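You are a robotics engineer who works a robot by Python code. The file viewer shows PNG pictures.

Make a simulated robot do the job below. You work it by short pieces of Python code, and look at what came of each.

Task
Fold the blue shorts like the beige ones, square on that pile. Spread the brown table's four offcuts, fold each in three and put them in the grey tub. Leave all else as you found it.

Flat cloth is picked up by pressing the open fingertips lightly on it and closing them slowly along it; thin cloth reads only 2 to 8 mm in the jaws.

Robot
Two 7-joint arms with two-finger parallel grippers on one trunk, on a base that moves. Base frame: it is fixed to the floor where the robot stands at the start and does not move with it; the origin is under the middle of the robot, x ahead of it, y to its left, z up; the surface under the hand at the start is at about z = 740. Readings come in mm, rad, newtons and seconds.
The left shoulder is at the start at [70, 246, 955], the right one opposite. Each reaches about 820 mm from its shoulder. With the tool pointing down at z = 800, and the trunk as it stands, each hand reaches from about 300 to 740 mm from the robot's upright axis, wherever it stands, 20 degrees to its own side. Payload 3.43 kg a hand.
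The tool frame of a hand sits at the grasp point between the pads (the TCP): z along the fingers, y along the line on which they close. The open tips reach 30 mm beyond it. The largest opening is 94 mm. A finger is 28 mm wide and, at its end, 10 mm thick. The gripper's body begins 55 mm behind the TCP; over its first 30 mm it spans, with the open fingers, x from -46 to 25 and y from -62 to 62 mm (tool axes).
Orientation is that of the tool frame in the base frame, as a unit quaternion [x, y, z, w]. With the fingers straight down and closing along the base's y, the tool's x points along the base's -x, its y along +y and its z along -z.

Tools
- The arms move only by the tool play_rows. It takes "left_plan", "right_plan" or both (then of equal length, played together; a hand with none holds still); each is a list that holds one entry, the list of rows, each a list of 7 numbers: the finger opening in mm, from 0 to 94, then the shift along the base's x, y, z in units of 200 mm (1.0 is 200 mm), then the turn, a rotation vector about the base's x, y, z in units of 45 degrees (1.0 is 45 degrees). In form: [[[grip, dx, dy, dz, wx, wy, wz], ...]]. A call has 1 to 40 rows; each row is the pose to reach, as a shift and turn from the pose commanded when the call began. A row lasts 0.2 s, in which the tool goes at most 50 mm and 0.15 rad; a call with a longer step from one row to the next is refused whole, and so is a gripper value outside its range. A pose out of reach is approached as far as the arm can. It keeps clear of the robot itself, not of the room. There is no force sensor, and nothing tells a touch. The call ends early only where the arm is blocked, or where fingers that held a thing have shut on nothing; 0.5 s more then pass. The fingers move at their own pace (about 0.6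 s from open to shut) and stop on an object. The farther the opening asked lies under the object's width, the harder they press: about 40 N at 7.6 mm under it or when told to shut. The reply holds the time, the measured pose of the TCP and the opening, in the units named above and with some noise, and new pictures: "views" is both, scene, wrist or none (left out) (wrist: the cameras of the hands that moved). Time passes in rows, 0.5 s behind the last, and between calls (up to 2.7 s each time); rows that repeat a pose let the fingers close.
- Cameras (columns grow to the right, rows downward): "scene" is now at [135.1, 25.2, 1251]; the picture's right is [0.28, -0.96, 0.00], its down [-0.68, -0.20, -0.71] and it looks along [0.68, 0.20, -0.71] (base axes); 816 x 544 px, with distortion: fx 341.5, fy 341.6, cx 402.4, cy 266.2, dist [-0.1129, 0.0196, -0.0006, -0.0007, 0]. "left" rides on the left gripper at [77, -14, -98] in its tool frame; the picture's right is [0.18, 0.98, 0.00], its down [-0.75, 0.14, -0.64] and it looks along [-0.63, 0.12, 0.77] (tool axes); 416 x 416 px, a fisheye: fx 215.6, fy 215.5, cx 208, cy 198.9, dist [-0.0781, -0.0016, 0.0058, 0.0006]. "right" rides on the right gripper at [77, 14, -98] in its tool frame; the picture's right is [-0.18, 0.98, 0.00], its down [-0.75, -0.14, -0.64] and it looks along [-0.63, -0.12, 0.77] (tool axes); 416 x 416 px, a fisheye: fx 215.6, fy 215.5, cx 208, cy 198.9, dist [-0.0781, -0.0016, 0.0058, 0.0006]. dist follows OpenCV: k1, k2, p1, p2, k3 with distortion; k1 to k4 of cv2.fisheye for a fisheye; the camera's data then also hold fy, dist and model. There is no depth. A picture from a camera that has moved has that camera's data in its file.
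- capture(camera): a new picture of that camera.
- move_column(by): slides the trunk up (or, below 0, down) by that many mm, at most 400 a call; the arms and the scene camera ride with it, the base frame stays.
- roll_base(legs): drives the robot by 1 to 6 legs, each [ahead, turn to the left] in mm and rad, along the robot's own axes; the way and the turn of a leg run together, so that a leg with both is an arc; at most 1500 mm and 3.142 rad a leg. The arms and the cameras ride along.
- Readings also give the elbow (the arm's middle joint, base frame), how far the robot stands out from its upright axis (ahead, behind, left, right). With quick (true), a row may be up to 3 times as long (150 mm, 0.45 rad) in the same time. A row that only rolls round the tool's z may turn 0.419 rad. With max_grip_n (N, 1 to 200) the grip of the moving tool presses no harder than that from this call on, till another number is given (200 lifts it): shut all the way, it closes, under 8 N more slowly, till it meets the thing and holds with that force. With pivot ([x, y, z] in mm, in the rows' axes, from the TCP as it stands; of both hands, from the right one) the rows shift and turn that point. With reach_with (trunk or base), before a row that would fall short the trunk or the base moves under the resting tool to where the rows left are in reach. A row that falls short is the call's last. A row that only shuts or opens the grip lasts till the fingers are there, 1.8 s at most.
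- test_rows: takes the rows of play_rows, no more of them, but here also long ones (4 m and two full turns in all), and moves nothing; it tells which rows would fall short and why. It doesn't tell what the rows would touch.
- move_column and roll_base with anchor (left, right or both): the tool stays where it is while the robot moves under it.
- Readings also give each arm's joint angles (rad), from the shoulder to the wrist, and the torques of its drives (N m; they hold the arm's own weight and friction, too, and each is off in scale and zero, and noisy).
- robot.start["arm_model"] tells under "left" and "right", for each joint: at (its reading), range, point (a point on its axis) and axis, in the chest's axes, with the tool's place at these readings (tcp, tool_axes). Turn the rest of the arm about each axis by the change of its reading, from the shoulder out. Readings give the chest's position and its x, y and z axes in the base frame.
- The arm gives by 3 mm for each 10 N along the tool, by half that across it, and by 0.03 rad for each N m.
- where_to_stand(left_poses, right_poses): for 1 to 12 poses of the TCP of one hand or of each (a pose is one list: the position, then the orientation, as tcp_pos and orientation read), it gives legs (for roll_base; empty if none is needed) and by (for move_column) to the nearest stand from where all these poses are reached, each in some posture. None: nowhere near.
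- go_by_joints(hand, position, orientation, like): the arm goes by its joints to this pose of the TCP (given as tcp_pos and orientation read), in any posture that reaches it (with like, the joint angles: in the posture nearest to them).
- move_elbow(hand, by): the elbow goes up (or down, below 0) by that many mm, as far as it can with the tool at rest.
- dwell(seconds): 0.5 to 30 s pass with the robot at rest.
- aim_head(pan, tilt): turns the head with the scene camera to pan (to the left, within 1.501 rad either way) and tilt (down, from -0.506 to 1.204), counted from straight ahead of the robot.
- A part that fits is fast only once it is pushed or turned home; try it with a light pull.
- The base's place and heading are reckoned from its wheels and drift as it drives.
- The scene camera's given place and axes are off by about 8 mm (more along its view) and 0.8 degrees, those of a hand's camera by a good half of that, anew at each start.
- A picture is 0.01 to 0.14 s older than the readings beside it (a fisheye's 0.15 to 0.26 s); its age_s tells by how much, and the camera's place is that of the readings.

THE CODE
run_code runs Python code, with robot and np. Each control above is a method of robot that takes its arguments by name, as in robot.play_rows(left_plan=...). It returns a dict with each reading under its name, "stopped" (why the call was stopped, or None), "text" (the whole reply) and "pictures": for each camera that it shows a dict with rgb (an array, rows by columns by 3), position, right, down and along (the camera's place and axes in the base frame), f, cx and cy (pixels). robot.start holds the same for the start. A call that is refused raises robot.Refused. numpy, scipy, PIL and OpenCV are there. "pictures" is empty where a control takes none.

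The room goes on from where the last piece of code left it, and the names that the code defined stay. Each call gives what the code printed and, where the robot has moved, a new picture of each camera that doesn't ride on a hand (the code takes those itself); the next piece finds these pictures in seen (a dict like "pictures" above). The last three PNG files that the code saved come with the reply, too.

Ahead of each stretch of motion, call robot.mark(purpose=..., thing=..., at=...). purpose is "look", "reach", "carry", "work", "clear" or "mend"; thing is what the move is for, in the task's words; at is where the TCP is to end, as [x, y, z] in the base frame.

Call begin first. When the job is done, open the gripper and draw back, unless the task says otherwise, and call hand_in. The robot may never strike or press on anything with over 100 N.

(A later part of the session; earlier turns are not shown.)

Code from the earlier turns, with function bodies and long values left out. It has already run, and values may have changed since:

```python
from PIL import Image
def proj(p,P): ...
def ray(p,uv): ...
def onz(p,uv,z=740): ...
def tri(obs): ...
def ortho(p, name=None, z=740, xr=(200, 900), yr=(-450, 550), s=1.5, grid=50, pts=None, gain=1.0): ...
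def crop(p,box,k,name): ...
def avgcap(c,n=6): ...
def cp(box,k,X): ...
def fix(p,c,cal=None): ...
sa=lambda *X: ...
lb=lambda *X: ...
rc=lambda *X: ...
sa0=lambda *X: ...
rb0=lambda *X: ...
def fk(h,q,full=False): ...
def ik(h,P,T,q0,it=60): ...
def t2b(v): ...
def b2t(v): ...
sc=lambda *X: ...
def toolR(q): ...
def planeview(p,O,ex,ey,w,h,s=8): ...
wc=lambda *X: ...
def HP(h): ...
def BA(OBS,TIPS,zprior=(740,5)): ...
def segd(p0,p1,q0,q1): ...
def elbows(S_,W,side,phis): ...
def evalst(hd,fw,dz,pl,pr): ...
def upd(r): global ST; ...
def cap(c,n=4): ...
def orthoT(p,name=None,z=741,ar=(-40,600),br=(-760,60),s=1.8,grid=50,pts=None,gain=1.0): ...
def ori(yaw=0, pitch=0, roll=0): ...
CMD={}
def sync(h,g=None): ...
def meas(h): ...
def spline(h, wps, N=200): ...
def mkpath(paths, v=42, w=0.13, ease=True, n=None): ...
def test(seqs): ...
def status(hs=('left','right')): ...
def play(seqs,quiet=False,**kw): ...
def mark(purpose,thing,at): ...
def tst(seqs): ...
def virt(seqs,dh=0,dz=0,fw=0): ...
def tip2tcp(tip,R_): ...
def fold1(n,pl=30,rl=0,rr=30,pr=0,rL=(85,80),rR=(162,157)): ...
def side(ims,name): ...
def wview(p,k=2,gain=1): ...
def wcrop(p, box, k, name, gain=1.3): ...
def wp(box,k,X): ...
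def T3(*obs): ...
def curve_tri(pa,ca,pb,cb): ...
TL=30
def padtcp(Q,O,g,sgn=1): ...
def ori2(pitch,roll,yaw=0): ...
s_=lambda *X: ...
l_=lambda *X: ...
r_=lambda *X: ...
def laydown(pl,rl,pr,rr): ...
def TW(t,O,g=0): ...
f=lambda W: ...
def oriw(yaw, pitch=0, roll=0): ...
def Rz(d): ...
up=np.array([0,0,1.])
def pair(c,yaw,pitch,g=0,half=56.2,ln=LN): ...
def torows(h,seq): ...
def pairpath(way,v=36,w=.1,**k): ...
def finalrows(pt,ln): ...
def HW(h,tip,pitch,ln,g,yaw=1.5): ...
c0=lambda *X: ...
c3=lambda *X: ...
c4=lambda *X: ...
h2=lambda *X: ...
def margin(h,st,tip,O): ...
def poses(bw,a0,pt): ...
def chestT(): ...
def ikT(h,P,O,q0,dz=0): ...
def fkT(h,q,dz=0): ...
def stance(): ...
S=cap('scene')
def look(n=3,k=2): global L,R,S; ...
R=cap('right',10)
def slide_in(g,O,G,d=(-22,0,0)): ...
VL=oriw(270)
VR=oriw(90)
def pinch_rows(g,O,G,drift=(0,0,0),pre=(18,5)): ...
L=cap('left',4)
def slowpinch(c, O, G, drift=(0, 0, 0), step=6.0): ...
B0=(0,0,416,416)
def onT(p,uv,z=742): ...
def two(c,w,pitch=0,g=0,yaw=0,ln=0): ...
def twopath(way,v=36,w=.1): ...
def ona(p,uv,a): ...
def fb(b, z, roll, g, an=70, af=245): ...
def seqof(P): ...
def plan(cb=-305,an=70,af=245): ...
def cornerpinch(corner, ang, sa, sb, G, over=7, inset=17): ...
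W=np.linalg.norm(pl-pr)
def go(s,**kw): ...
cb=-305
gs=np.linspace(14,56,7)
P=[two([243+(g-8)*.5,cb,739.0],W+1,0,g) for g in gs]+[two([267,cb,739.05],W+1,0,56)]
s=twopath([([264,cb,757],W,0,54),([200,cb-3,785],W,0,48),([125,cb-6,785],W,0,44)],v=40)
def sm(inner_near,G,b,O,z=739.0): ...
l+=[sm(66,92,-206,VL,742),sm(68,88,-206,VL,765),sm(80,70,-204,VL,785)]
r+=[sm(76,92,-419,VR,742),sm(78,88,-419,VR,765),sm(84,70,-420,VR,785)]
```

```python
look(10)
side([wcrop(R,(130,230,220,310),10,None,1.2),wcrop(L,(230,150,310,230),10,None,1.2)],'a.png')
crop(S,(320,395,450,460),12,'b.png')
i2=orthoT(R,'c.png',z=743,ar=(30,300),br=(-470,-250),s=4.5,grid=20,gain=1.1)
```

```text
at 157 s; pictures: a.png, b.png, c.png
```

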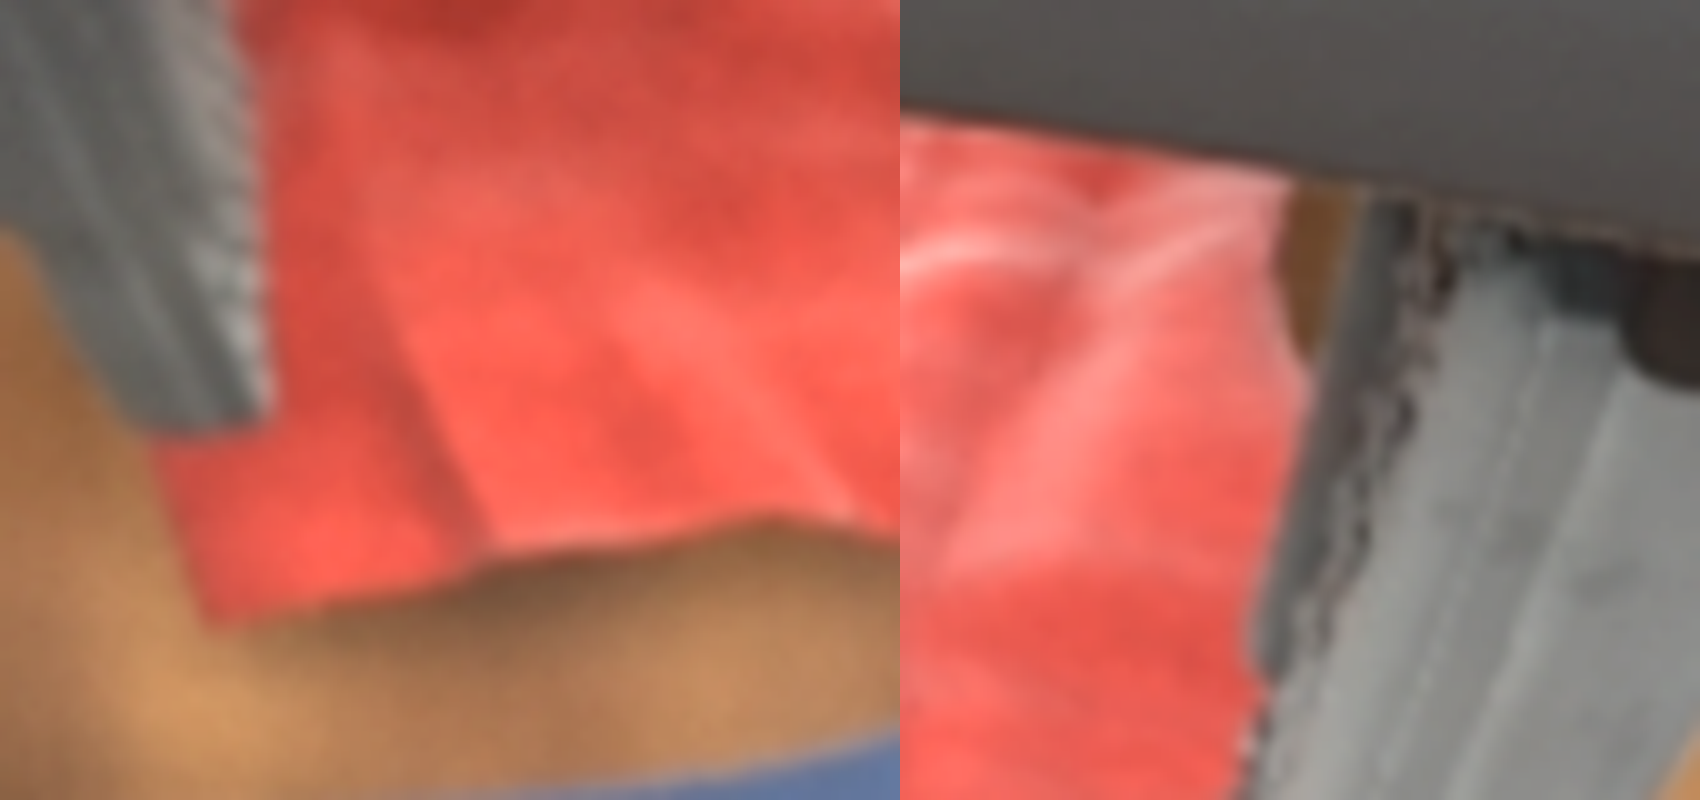

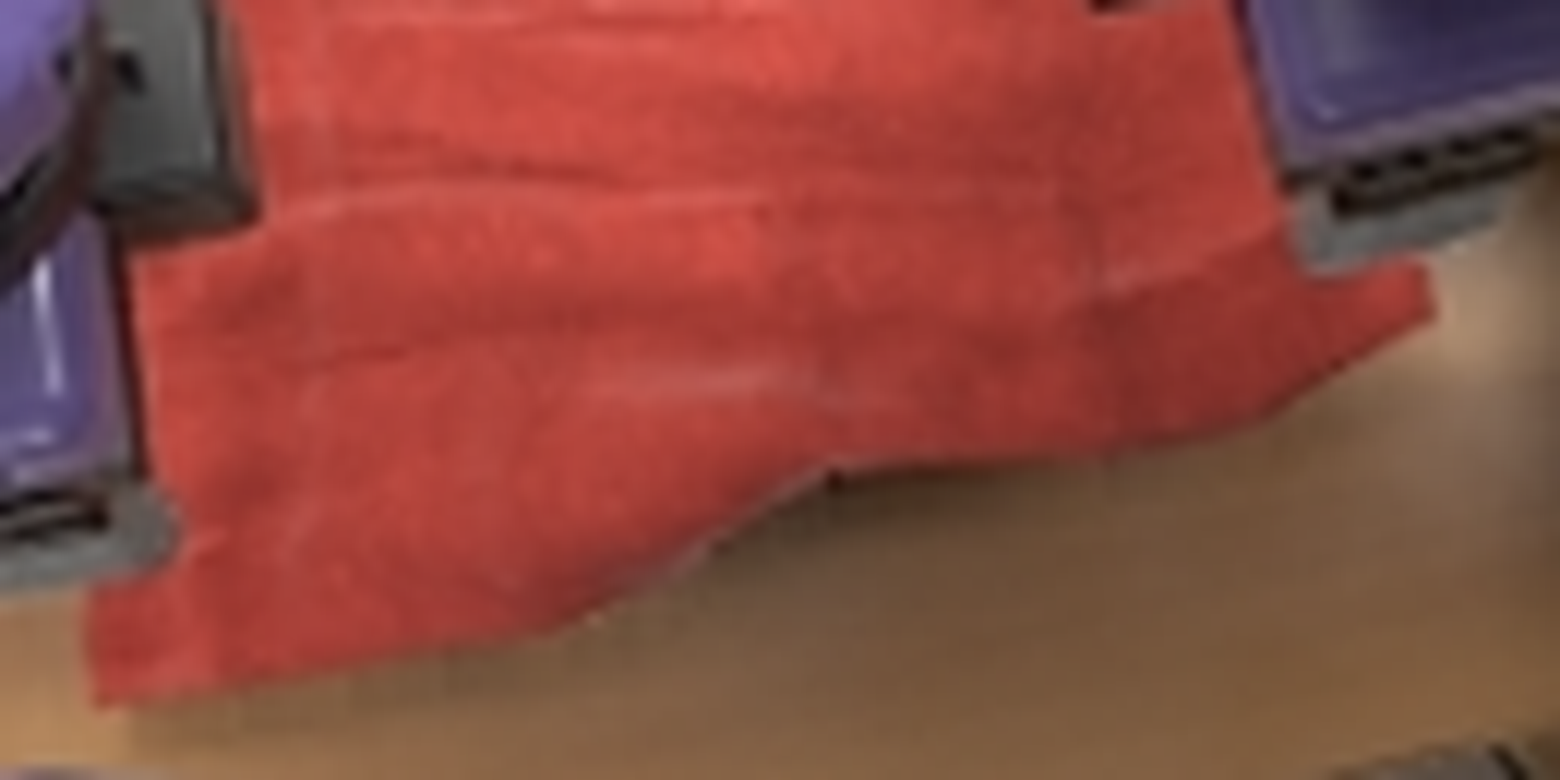

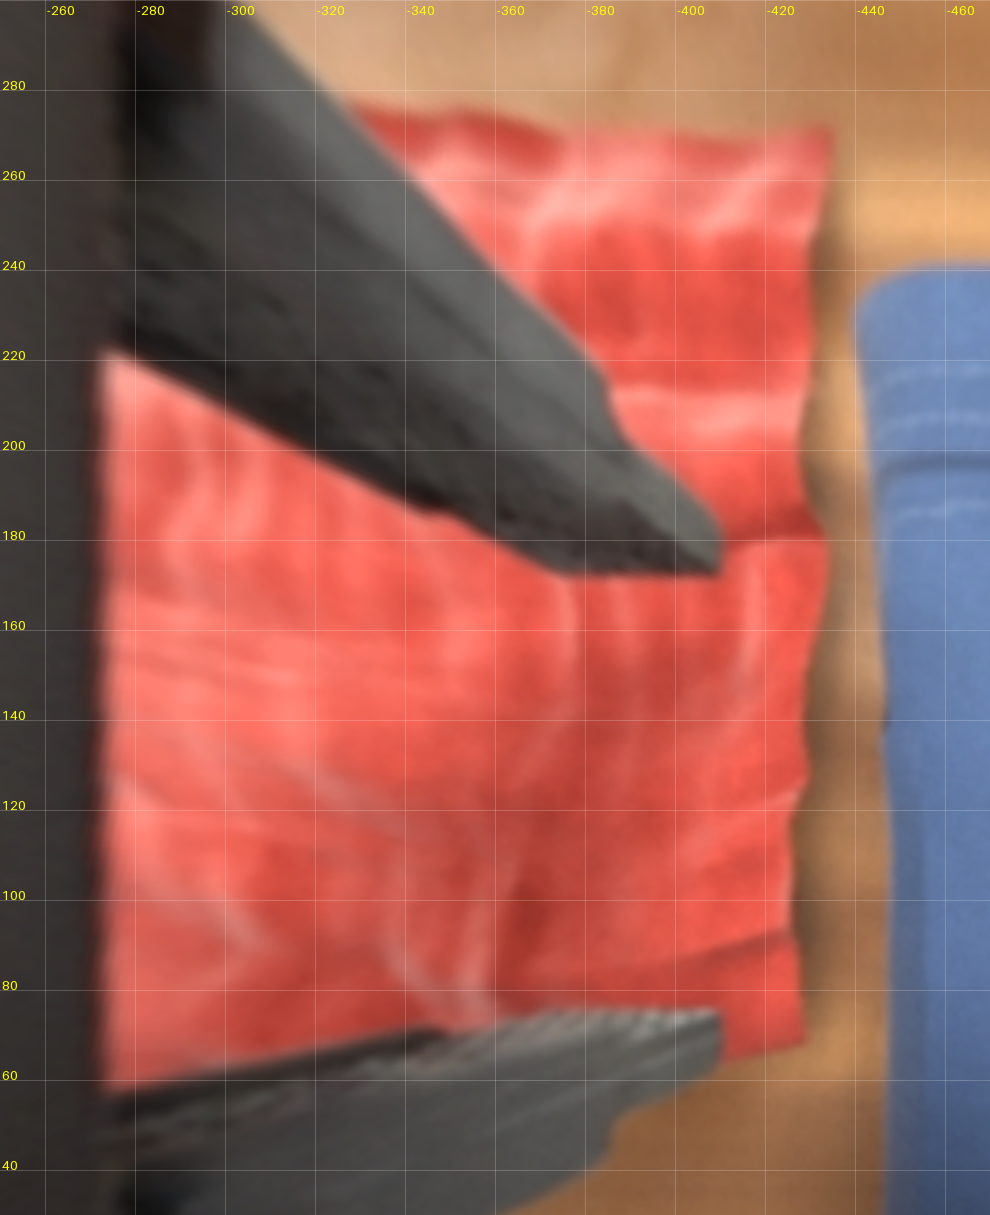

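```python
mark('mend','red offcut',[8,-212,772])
p=-24;cb2=-312;W2=200
zt=743.0
P=[two([112,cb2,768],W2,-9,40),two([111,cb2,756],W2,-16,10),two([110,cb2,749],W2,p+1,0),two([109,cb2,zt],W2,p,0),two([107,cb2,zt],W2,p,0)]
P+=[two([a,cb2,zt],W2,p,0) for a in [92,70,46,22,5,-3]]
P+=[two([-3,cb2,zt+8],W2,p,0),two([15,cb2,775],W2,p+4,0),two([50,cb2,790],W2,p+11,0)]
s=seqof(P)
s0=mkpath({'left':[P[0][0]],'right':[P[0][1]]},v=40)
s={h:s0[h]+s[h][1:] for h in s}
print(tst(s))
go(s);look(5)
orthoT(S,'b.png',z=743,ar=(-60,260),br=(-480,-120),s=3.2)
```

```text
every row is in reach
["left joints allow a turn about the tool's z of: [6.283, -1.047]", "right joints allow a turn about the tool's z of: [2.618, -3.316]"]
left at [  56.5 -212.2  819.3] err [-0.3 -0.2  0.1] rot err [0.1 0.1 0.1] grip 0.0 elbow [ 121.  117. 1063.] q [0.4, 1.019, 1.754, 2.419, 0.25, 1.742, 2.693]
right at [  57.2 -412.3  819.4] err [ 0.4 -0.3  0.2] rot err [ 0.2  0.2 -0.1] grip 0.0 elbow [  36. -730. 1092.] q [1.089, 0.496, 1.269, 2.091, -1.484, -1.667, 0.332]
at 161 s; pictures: scene, a.png, b.png
```

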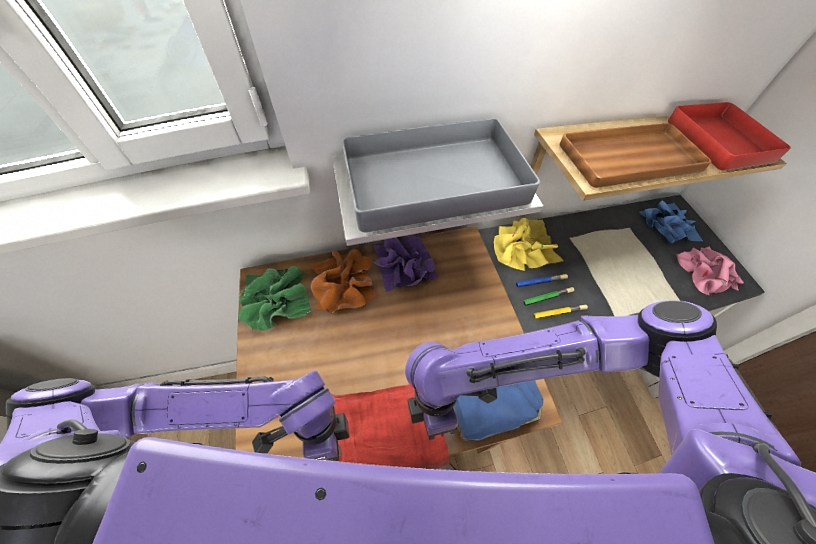

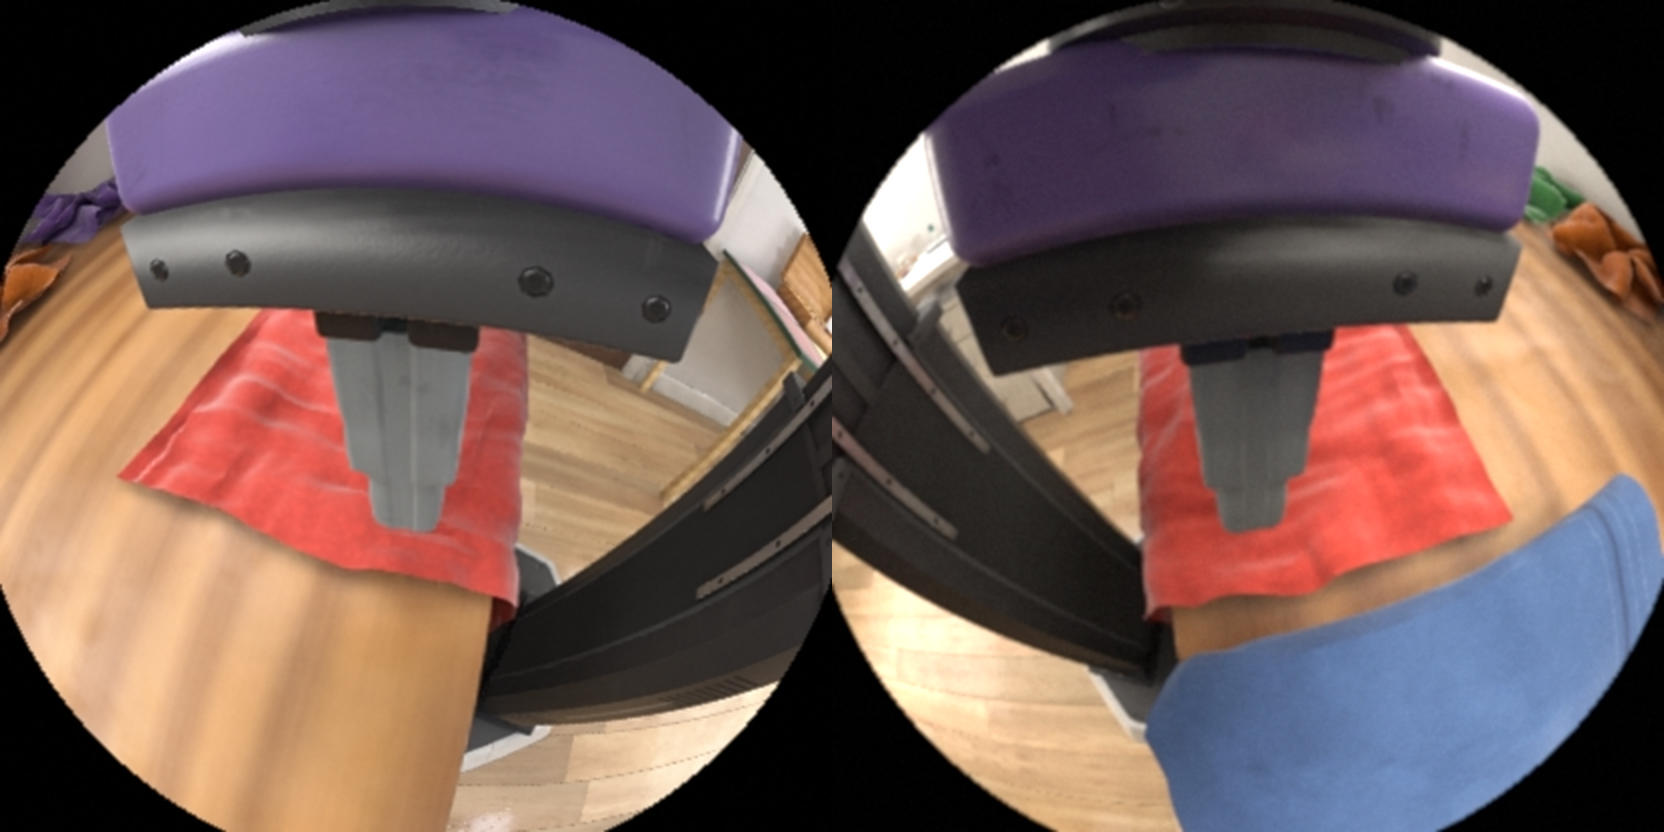

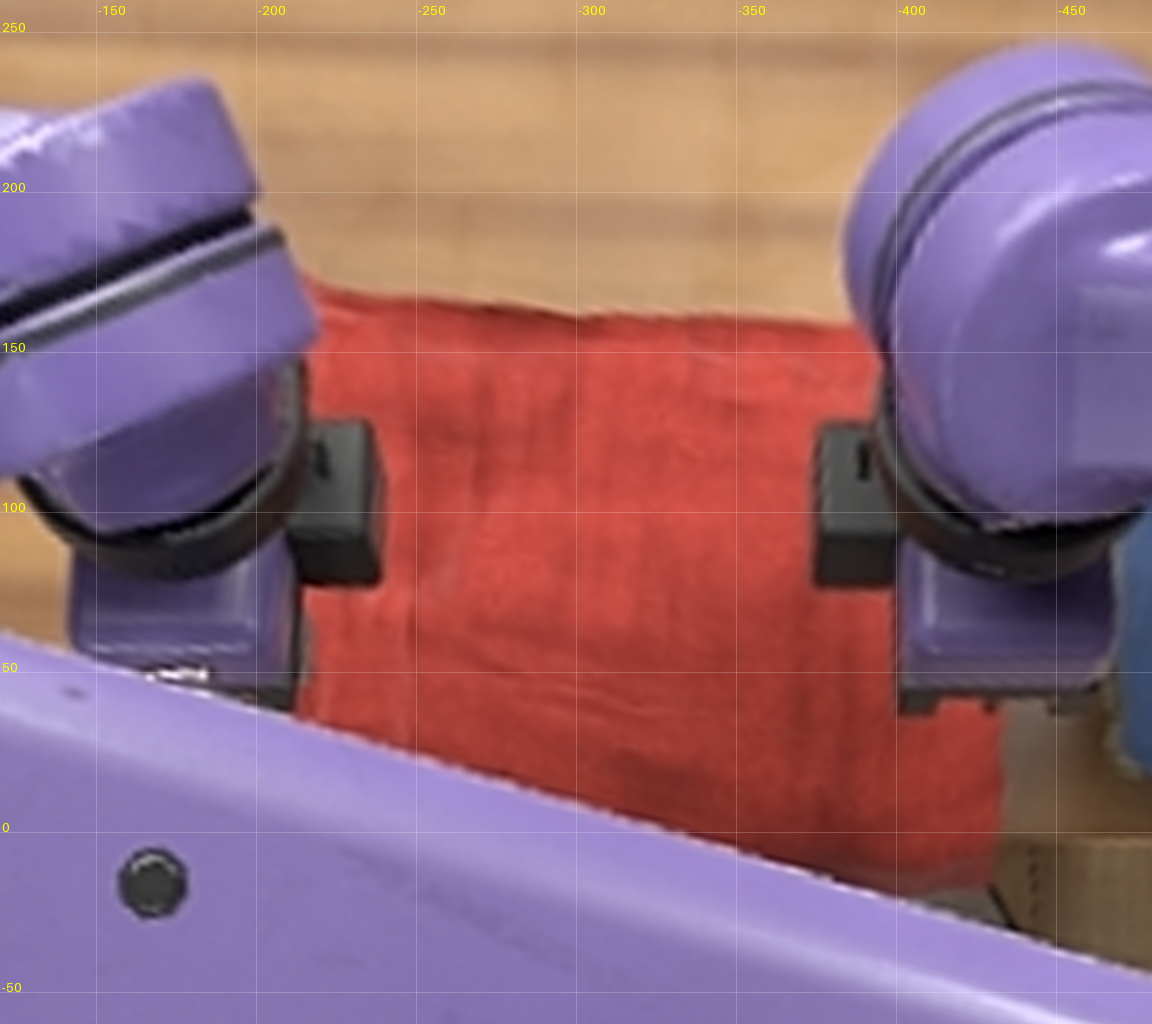

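```python
print(onT(L,wp(B0,2,(119,476))),onT(R,wp(B0,2,(1511-832,519))))
mark('mend','red offcut',[272,-212,769])
l0=np.array([158,-213,738.8]);r0=np.array([145,-413,738.8])
s=mkpath({'left':[TW(l0+[-30,0,40],VL),TW(l0+[-2,0,8],VL)],'right':[TW(r0+[-30,0,40],VR),TW(r0+[-2,0,8],VR)]},v=36)
s['left']+=[TW(l0,VL),TW(l0+[1,0,0],VL)];s['right']+=[TW(r0,VR),TW(r0+[1,0,0],VR)]
for u in [.08,.2,.34,.48,.62,.78,.92,1]:
    s['left'].append(TW(l0+[116*u,6*u,0],VL));s['right'].append(TW(r0+[131*u,4*u,0],VR))
l1=l0+[116,6,0];r1=r0+[131,4,0]
s['left']+=[TW(l1+up*8,VL),TW(l1+[-12,2,32],VL,14),TW(l1+[-40,4,48],VL,34)];s['right']+=[TW(r1+up*8,VR),TW(r1+[-12,-2,32],VR,14),TW(r1+[-40,-4,48],VR,34)]
go(s);look(5)
orthoT(S,'b.png',z=743,ar=(0,340),br=(-480,-120),s=3.2)
```

```text
[ 183.4 -200.3  742. ] [ 161.4 -435.5  742. ]
["left joints allow a turn about the tool's z of: [6.283, -1.047]", "right joints allow a turn about the tool's z of: [2.967, -2.967]"]
left at [ 233.5 -202.6  816.9] err [-0.5  0.4  0.1] rot err [0.  0.2 0.1] grip 34.4 elbow [ 151.  113. 1088.] q [0.599, 1.04, 1.892, 2.15, 0.389, 1.655, 2.459]
right at [ 236.4 -413.2  817.2] err [ 0.4 -0.2  0.4] rot err [-0.2  0.   0.1] grip 34.0 elbow [  72. -690. 1101.] q [1.138, 0.323, 1.417, 1.641, -1.546, -1.581, 0.014]
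at 165 s; pictures: scene, a.png, b.png
```

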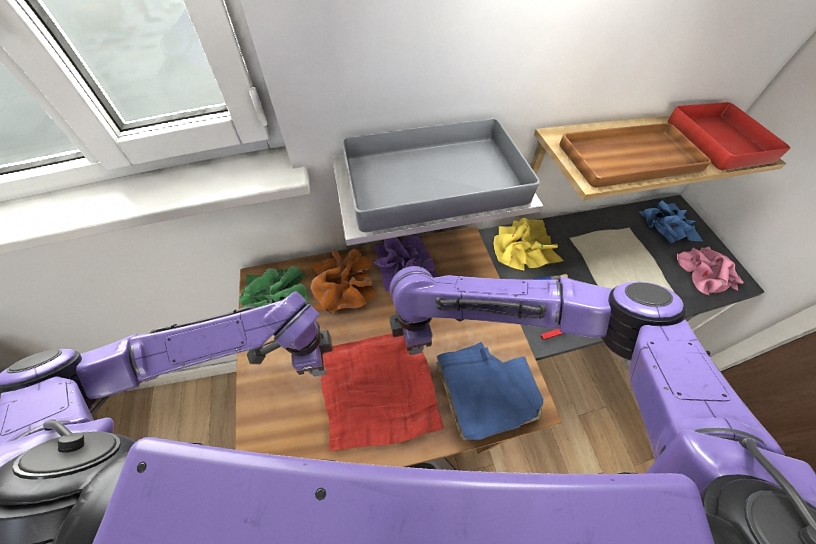

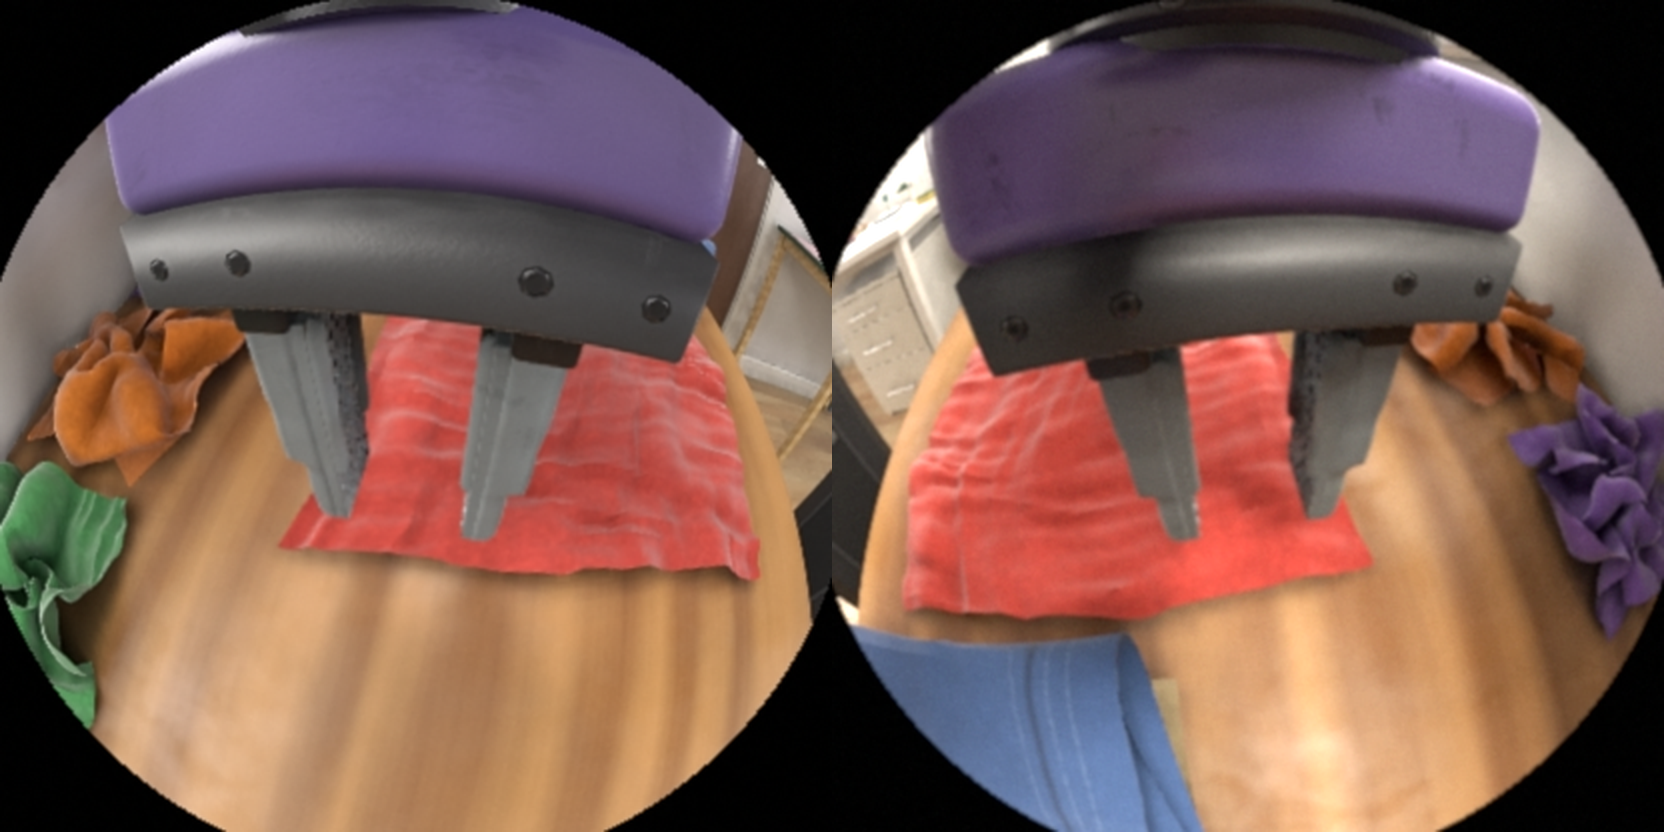

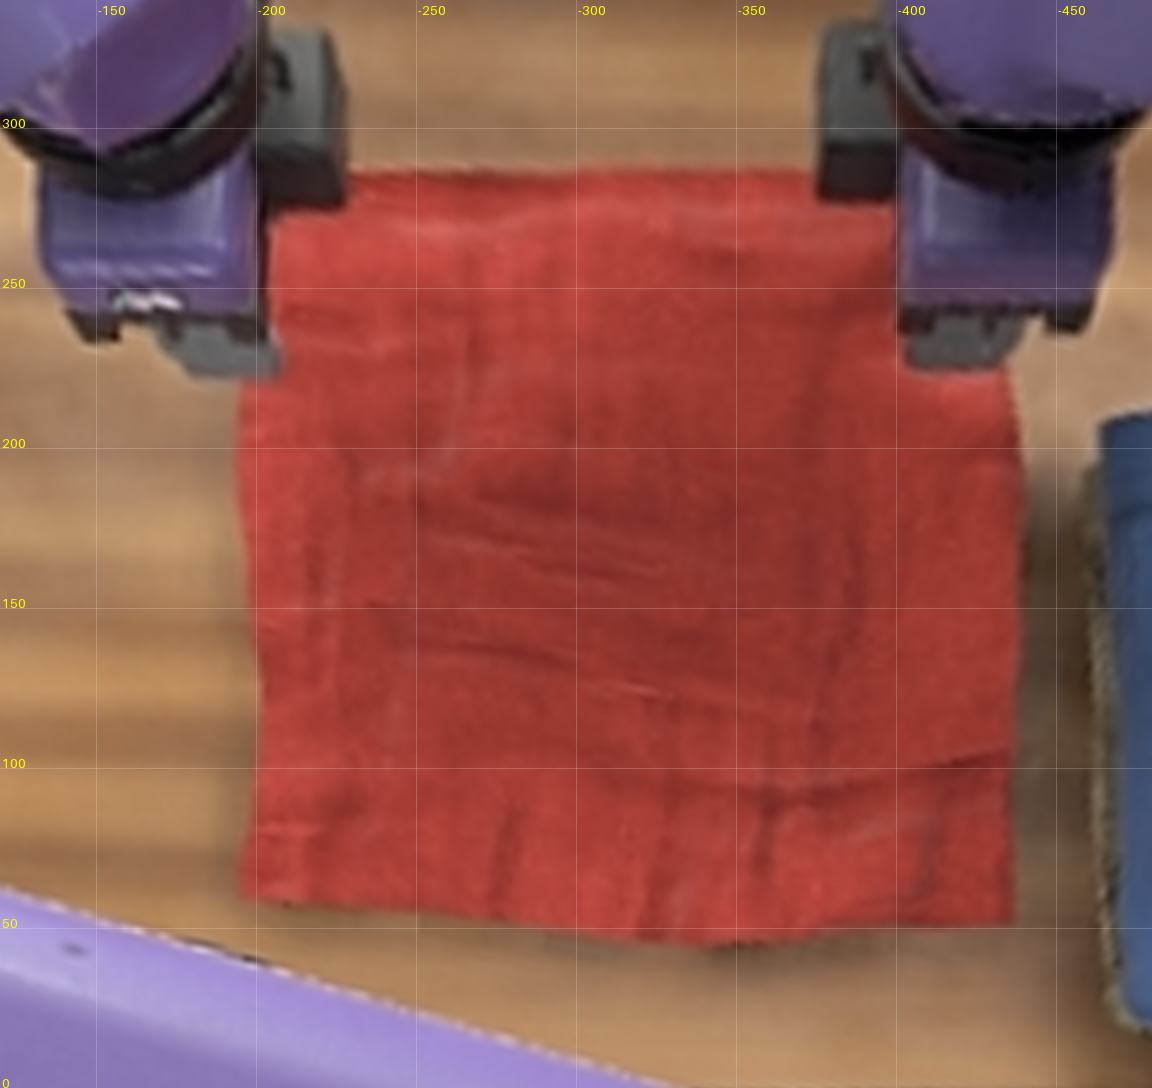

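```python
print('far',onT(L,wp(B0,2,(278,547))),onT(R,wp(B0,2,(1372-832,567))))
print('near',onT(L,wp(B0,2,(757,580))),onT(R,wp(B0,2,(905-832,608))))
def fold_under(pl,pr,G,Lf,sg=1,lean=35,over=14,zt=741):
    # pl,pr: tip centres after the pinch; the flap (Lf from the apex) lies on side sg (+1 far); it is tucked under
    c=(pl+pr)/2;w=np.linalg.norm((pl-pr)[:2]);d=pl-pr;yaw=np.degrees(np.arctan2(-d[0],d[1]));u=Rz(yaw)@[sg,0,0]
    h=Lf-G/2
    def P(x,z,p,g=0): return (list((c+u*x)[:2])+[z],w,-sg*p,g,yaw)
    return [P(-10,zt+24,0),P(-h*.55,zt+h*.85,4),P(-h+2,zt+h+12,10),P(-h+12,zt+h+2,15),P(-h*.42,zt+h*.66,22),P(over*.3,zt+24,lean-4),P(over,zt+12,lean)]
pl=np.array([193,-210,738.8]);pr=np.array([188,-421,738.8])
for lean in [25,35,45]:
    way=fold_under(pl,pr,48,82,1,lean)
    print(lean,tst(twopath(way,v=60,w=.3)))
```

```text
far [ 290.7 -192.   742. ] [ 288.8 -431.2  742. ]
near [  44.4 -200.2  742. ] [  45.9 -433.3  742. ]
25 every row is in reach
35 every row is in reach
45 every row is in reach
at 165 s; pictures: scene
```

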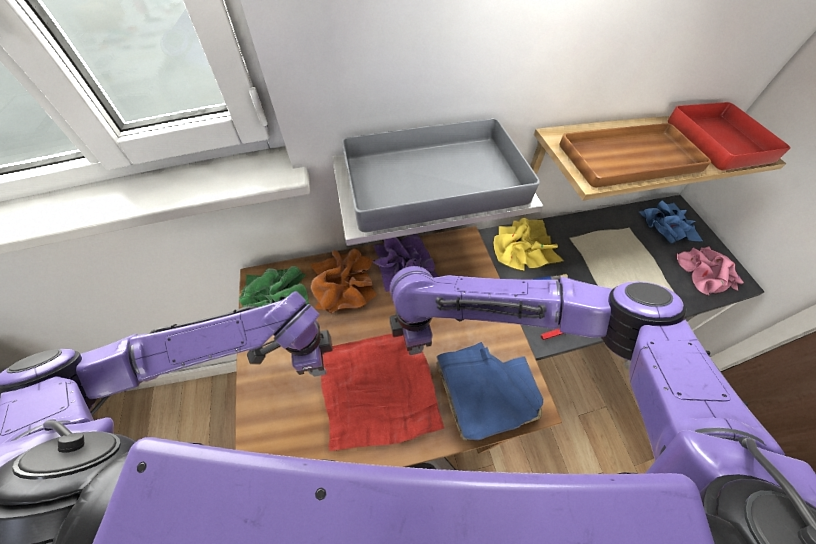

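```python
def pinch2(cl,cr,G,drift,OL=None,OR=None,via=None,step=4.5,dr2=None):
    OL=VL if OL is None else OL;OR=VR if OR is None else OR
    cl=np.array(cl,float);cr=np.array(cr,float)
    wl=([] if via is None else via[0])+[TW(cl+up*24,OL,G),TW(cl+up*6,OL,G)]
    wr=([] if via is None else via[1])+[TW(cr+up*24,OR,G),TW(cr+up*6,OR,G)]
    s=mkpath({'left':wl,'right':wr},v=36)
    s['left']+=[TW(cl,OL,G),TW(cl+[0,0,.05],OL,G)]+slowpinch(cl,OL,G,drift,step)
    s['right']+=[TW(cr,OR,G),TW(cr+[0,0,.05],OR,G)]+slowpinch(cr,OR,G,drift if dr2 is None else dr2,step)
    return s
def tips(): return [CMD[h][0]+CMD[h][1][:,2]*TL for h in ('left','right')]
mark('reach','red offcut',[192,-210,769])
go(pinch2([212,-210,738.8],[210,-420,738.8],48,(-20,0,0)))
pl,pr=tips();way=fold_under(pl,pr,44,81,1,40)
mark('work','red offcut',[206,-210,780])
s=twopath(way,v=20,w=.1);print(len(s['left']))
k=int(np.argmax([p[0][2] for p in s['left']]))+1
go({h:v[:k] for h,v in s.items()});rest={h:v[k:] for h,v in s.items()};look()
orthoT(S,'b.png',z=743,ar=(0,340),br=(-480,-120),s=3.2)
```

```text
["left joints allow a turn about the tool's z of: [6.283, -0.873]", "right joints allow a turn about the tool's z of: [2.967, -2.967]"]
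left at [ 193.  -210.6  771. ] err [ 1.  -0.6  2.1] rot err [-0.  -0.3 -0.1] grip 8.1 elbow [ 140.  104. 1066.] q [0.506, 0.979, 1.808, 2.119, 0.257, 1.571, 2.576]
right at [ 191.4 -420.2  771.5] err [ 1.4 -0.2  2.6] rot err [ 0.2 -0.3 -0.1] grip 8.9 elbow [  51. -702. 1082.] q [1.058, 0.382, 1.335, 1.709, -1.705, -1.477, 0.051]
12
["left joints allow a turn about the tool's z of: [6.283, -1.047]", "right joints allow a turn about the tool's z of: [2.793, -3.142]"]
left at [ 141.7 -209.3  839.9] err [-0.4  0.2  0. ] rot err [ 0.  -0.1  0. ] grip 7.4 elbow [ 143.  120. 1089.] q [0.56, 1.068, 1.838, 2.351, 0.405, 1.752, 2.559]
right at [ 140.5 -419.7  840.5] err [ 0.5 -0.2  0.6] rot err [ 0.1 -0.2 -0.2] grip 8.5 elbow [  54. -725. 1113.] q [1.173, 0.459, 1.356, 1.946, -1.405, -1.676, 0.211]
at 170 s; pictures: scene, a.png, b.png
```

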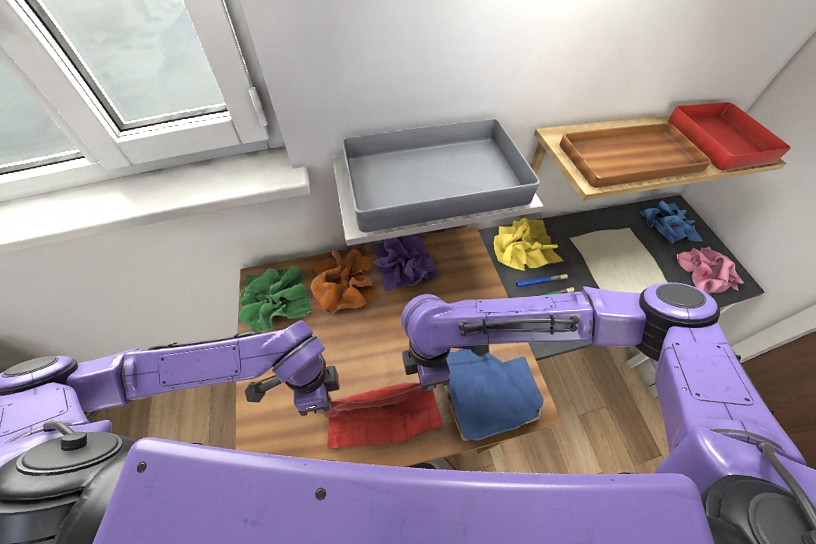

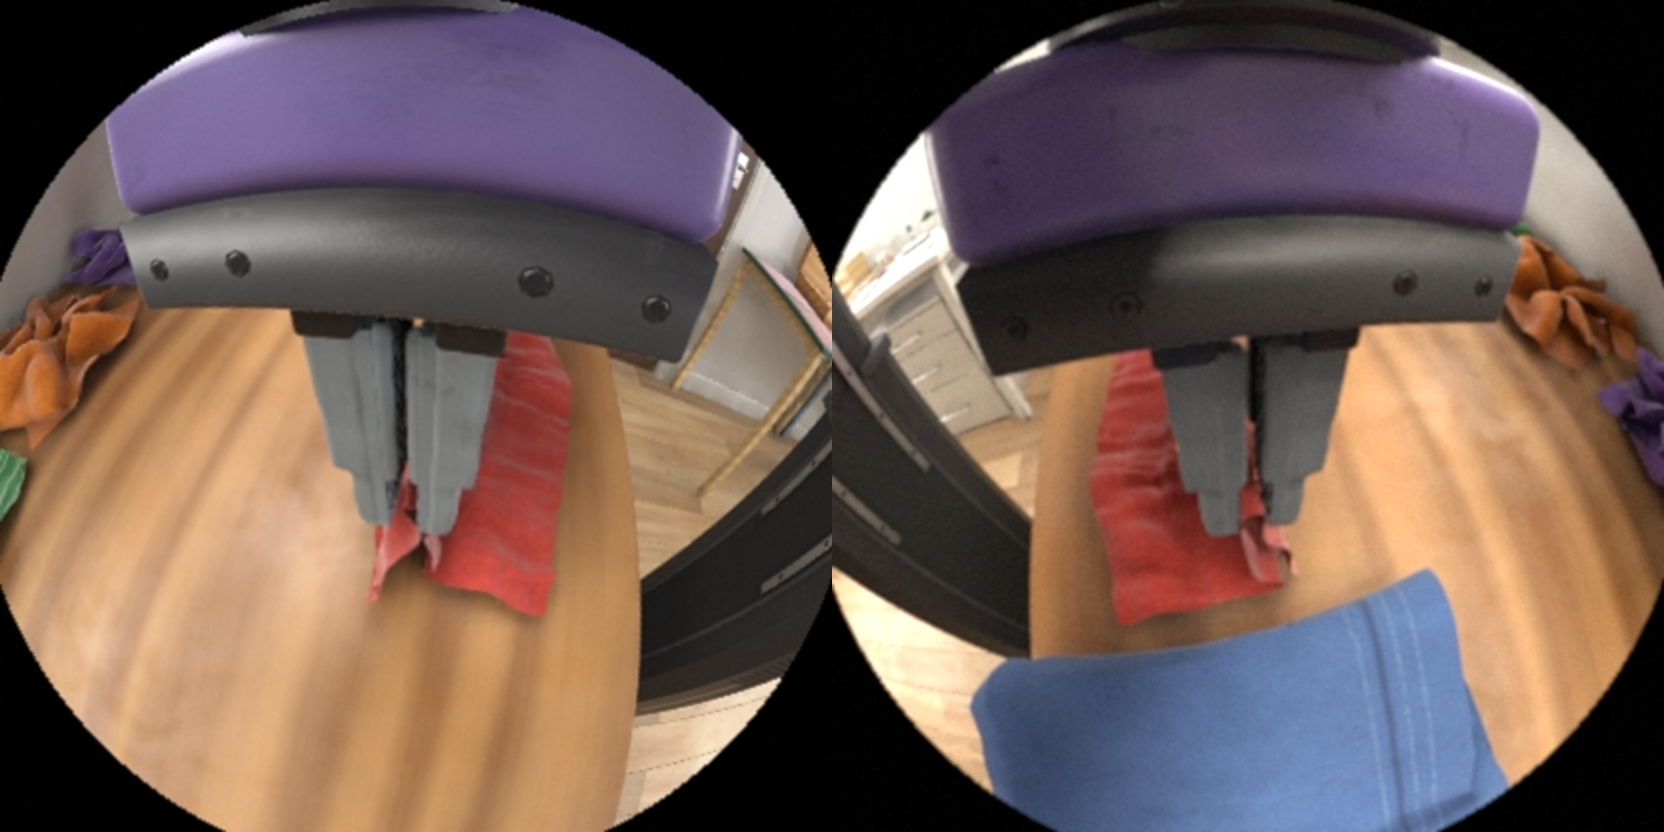

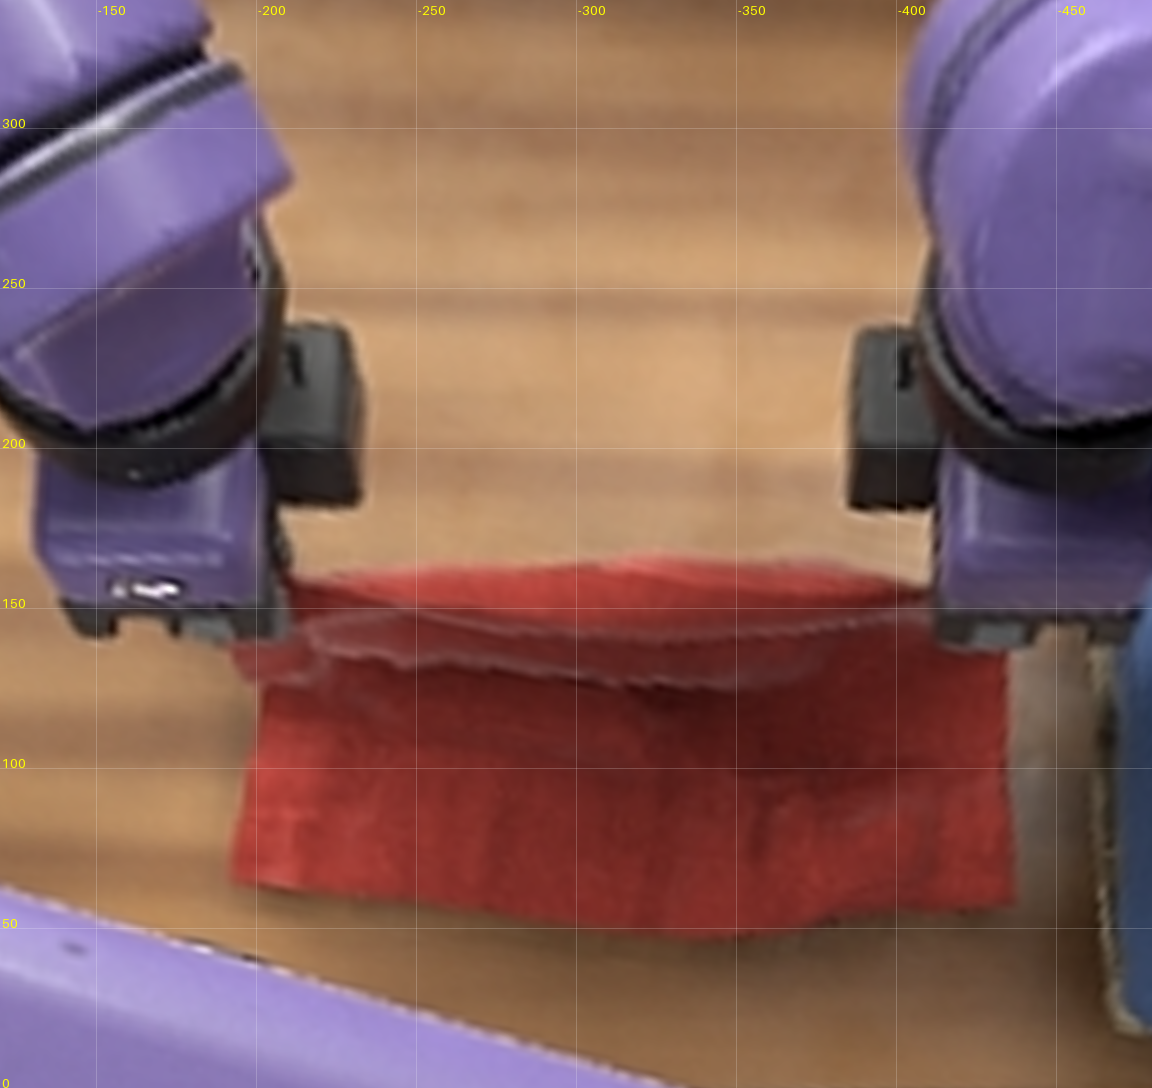

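```python
def release(s,g=24):
    # opens with the lower finger staying where it is
    for h in s:
        P,O,_=s[h][-1];y=O[:,1]*np.sign(O[2,1]) if abs(O[2,1])>.05 else np.zeros(3)
        s[h]=s[h]+[(P+y*(g-8)/2*.4,O,g*.6),(P+y*(g-8)/2,O,g)]
    return s
go(release(rest));look()
orthoT(S,'b.png',z=745,ar=(0,340),br=(-480,-120),s=3.2)
```

```text
["left joints allow a turn about the tool's z of: [5.061, -1.571]", "right joints allow a turn about the tool's z of: [3.665, -3.142]"]
left at [ 219.4 -209.7  780.3] err [ 0.2  0.6 -0.8] rot err [ 0.3  0.3 -0.1] grip 23.7 elbow [ 181.   51. 1056.] q [0.695, 0.791, 1.852, 1.58, 0.93, 1.943, 1.925]
right at [ 217.4 -420.4  781.5] err [ 0.2 -0.1  0.4] rot err [-0.2  0.3  0. ] grip 24.1 elbow [  95. -592. 1080.] q [1.07, -0.026, 1.375, 0.85, -0.721, -2.07, -0.234]
at 173 s; pictures: scene, a.png, b.png
```

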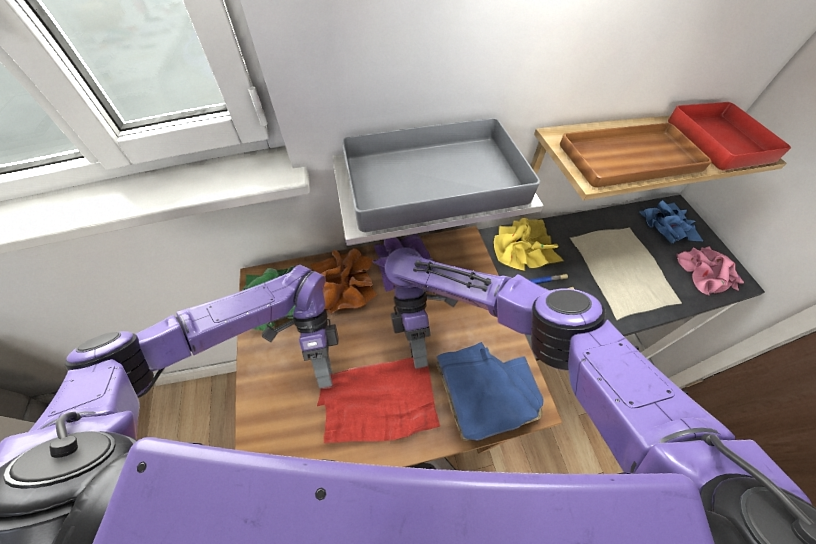

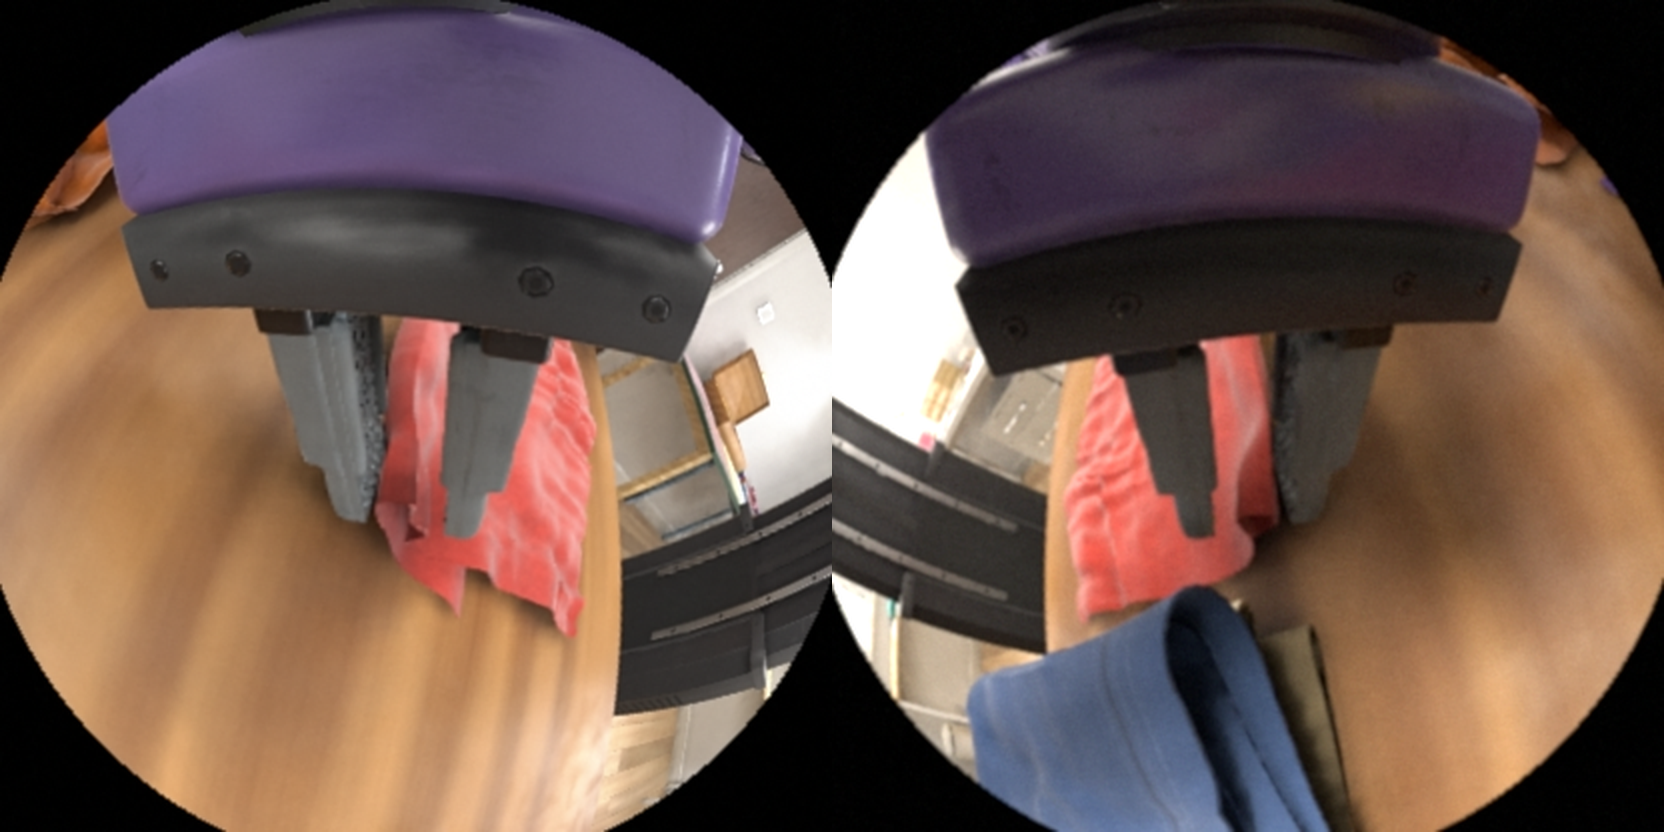

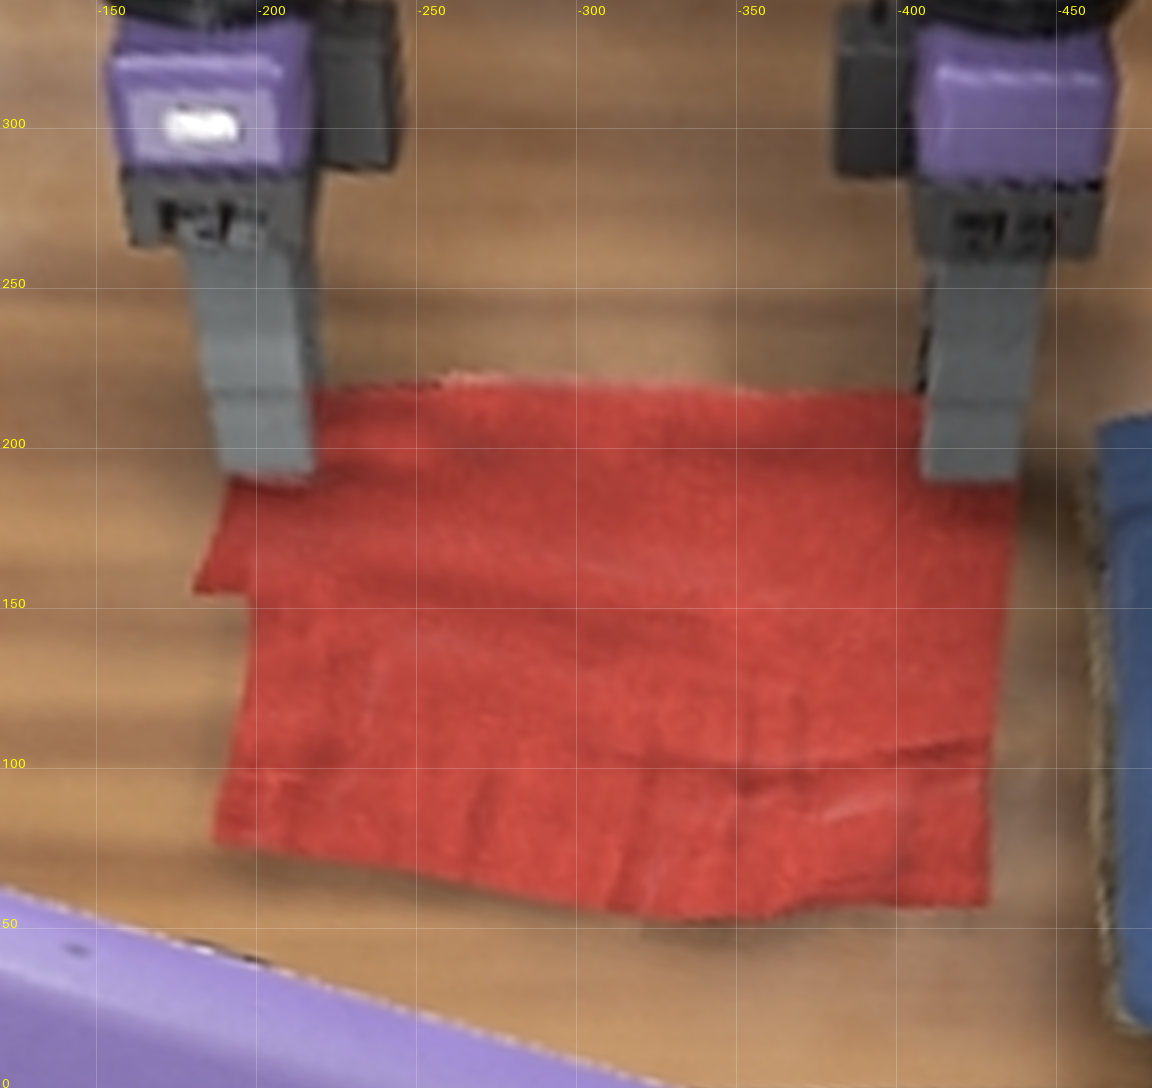

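```python
mark('clear','red offcut',[150,-212,800])
pl,pr=tips();c=(pl+pr)/2;w=np.linalg.norm(pl-pr);print(c,w)
s=twopath([([c[0]+15,c[1],c[2]+4],w,-33,28),([c[0]+16,c[1],c[2]+22],w,-22,40),([180,c[1],790],w,-8,52),([152,c[1]+1,778],w-2,0,56,-3)],v=30,w=.12)
go(s);look()
orthoT(S,'b.png',z=745,ar=(0,340),br=(-480,-120),s=3.2)
i1=orthoT(L,None,z=744,ar=(40,260),br=(-300,-160),s=4.5,grid=20,gain=1.1)
i2=orthoT(R,None,z=744,ar=(40,260),br=(-470,-330),s=4.5,grid=20,gain=1.1);side([i1,i2],'c.png')
```

```text
[ 198.87128749 -315.07496464  758.14230088] 210.00952359357416
["left joints allow a turn about the tool's z of: [6.283, -1.047]", "right joints allow a turn about the tool's z of: [2.793, -3.316]"]
left at [ 157.5 -209.9  807.3] err [ 0.1  0.3 -0.7] rot err [ 0.2 -0.   0. ] grip 54.8 elbow [ 139.  115. 1077.] q [0.517, 1.037, 1.784, 2.3, 0.199, 1.681, 2.581]
right at [ 147.4 -417.4  808.7] err [0.8 0.5 0.7] rot err [-0.1 -0.1 -0.2] grip 54.8 elbow [  50. -722. 1102.] q [1.14, 0.45, 1.283, 1.948, -1.67, -1.555, 0.286]
at 175 s; pictures: scene, a.png, b.png, c.png
```

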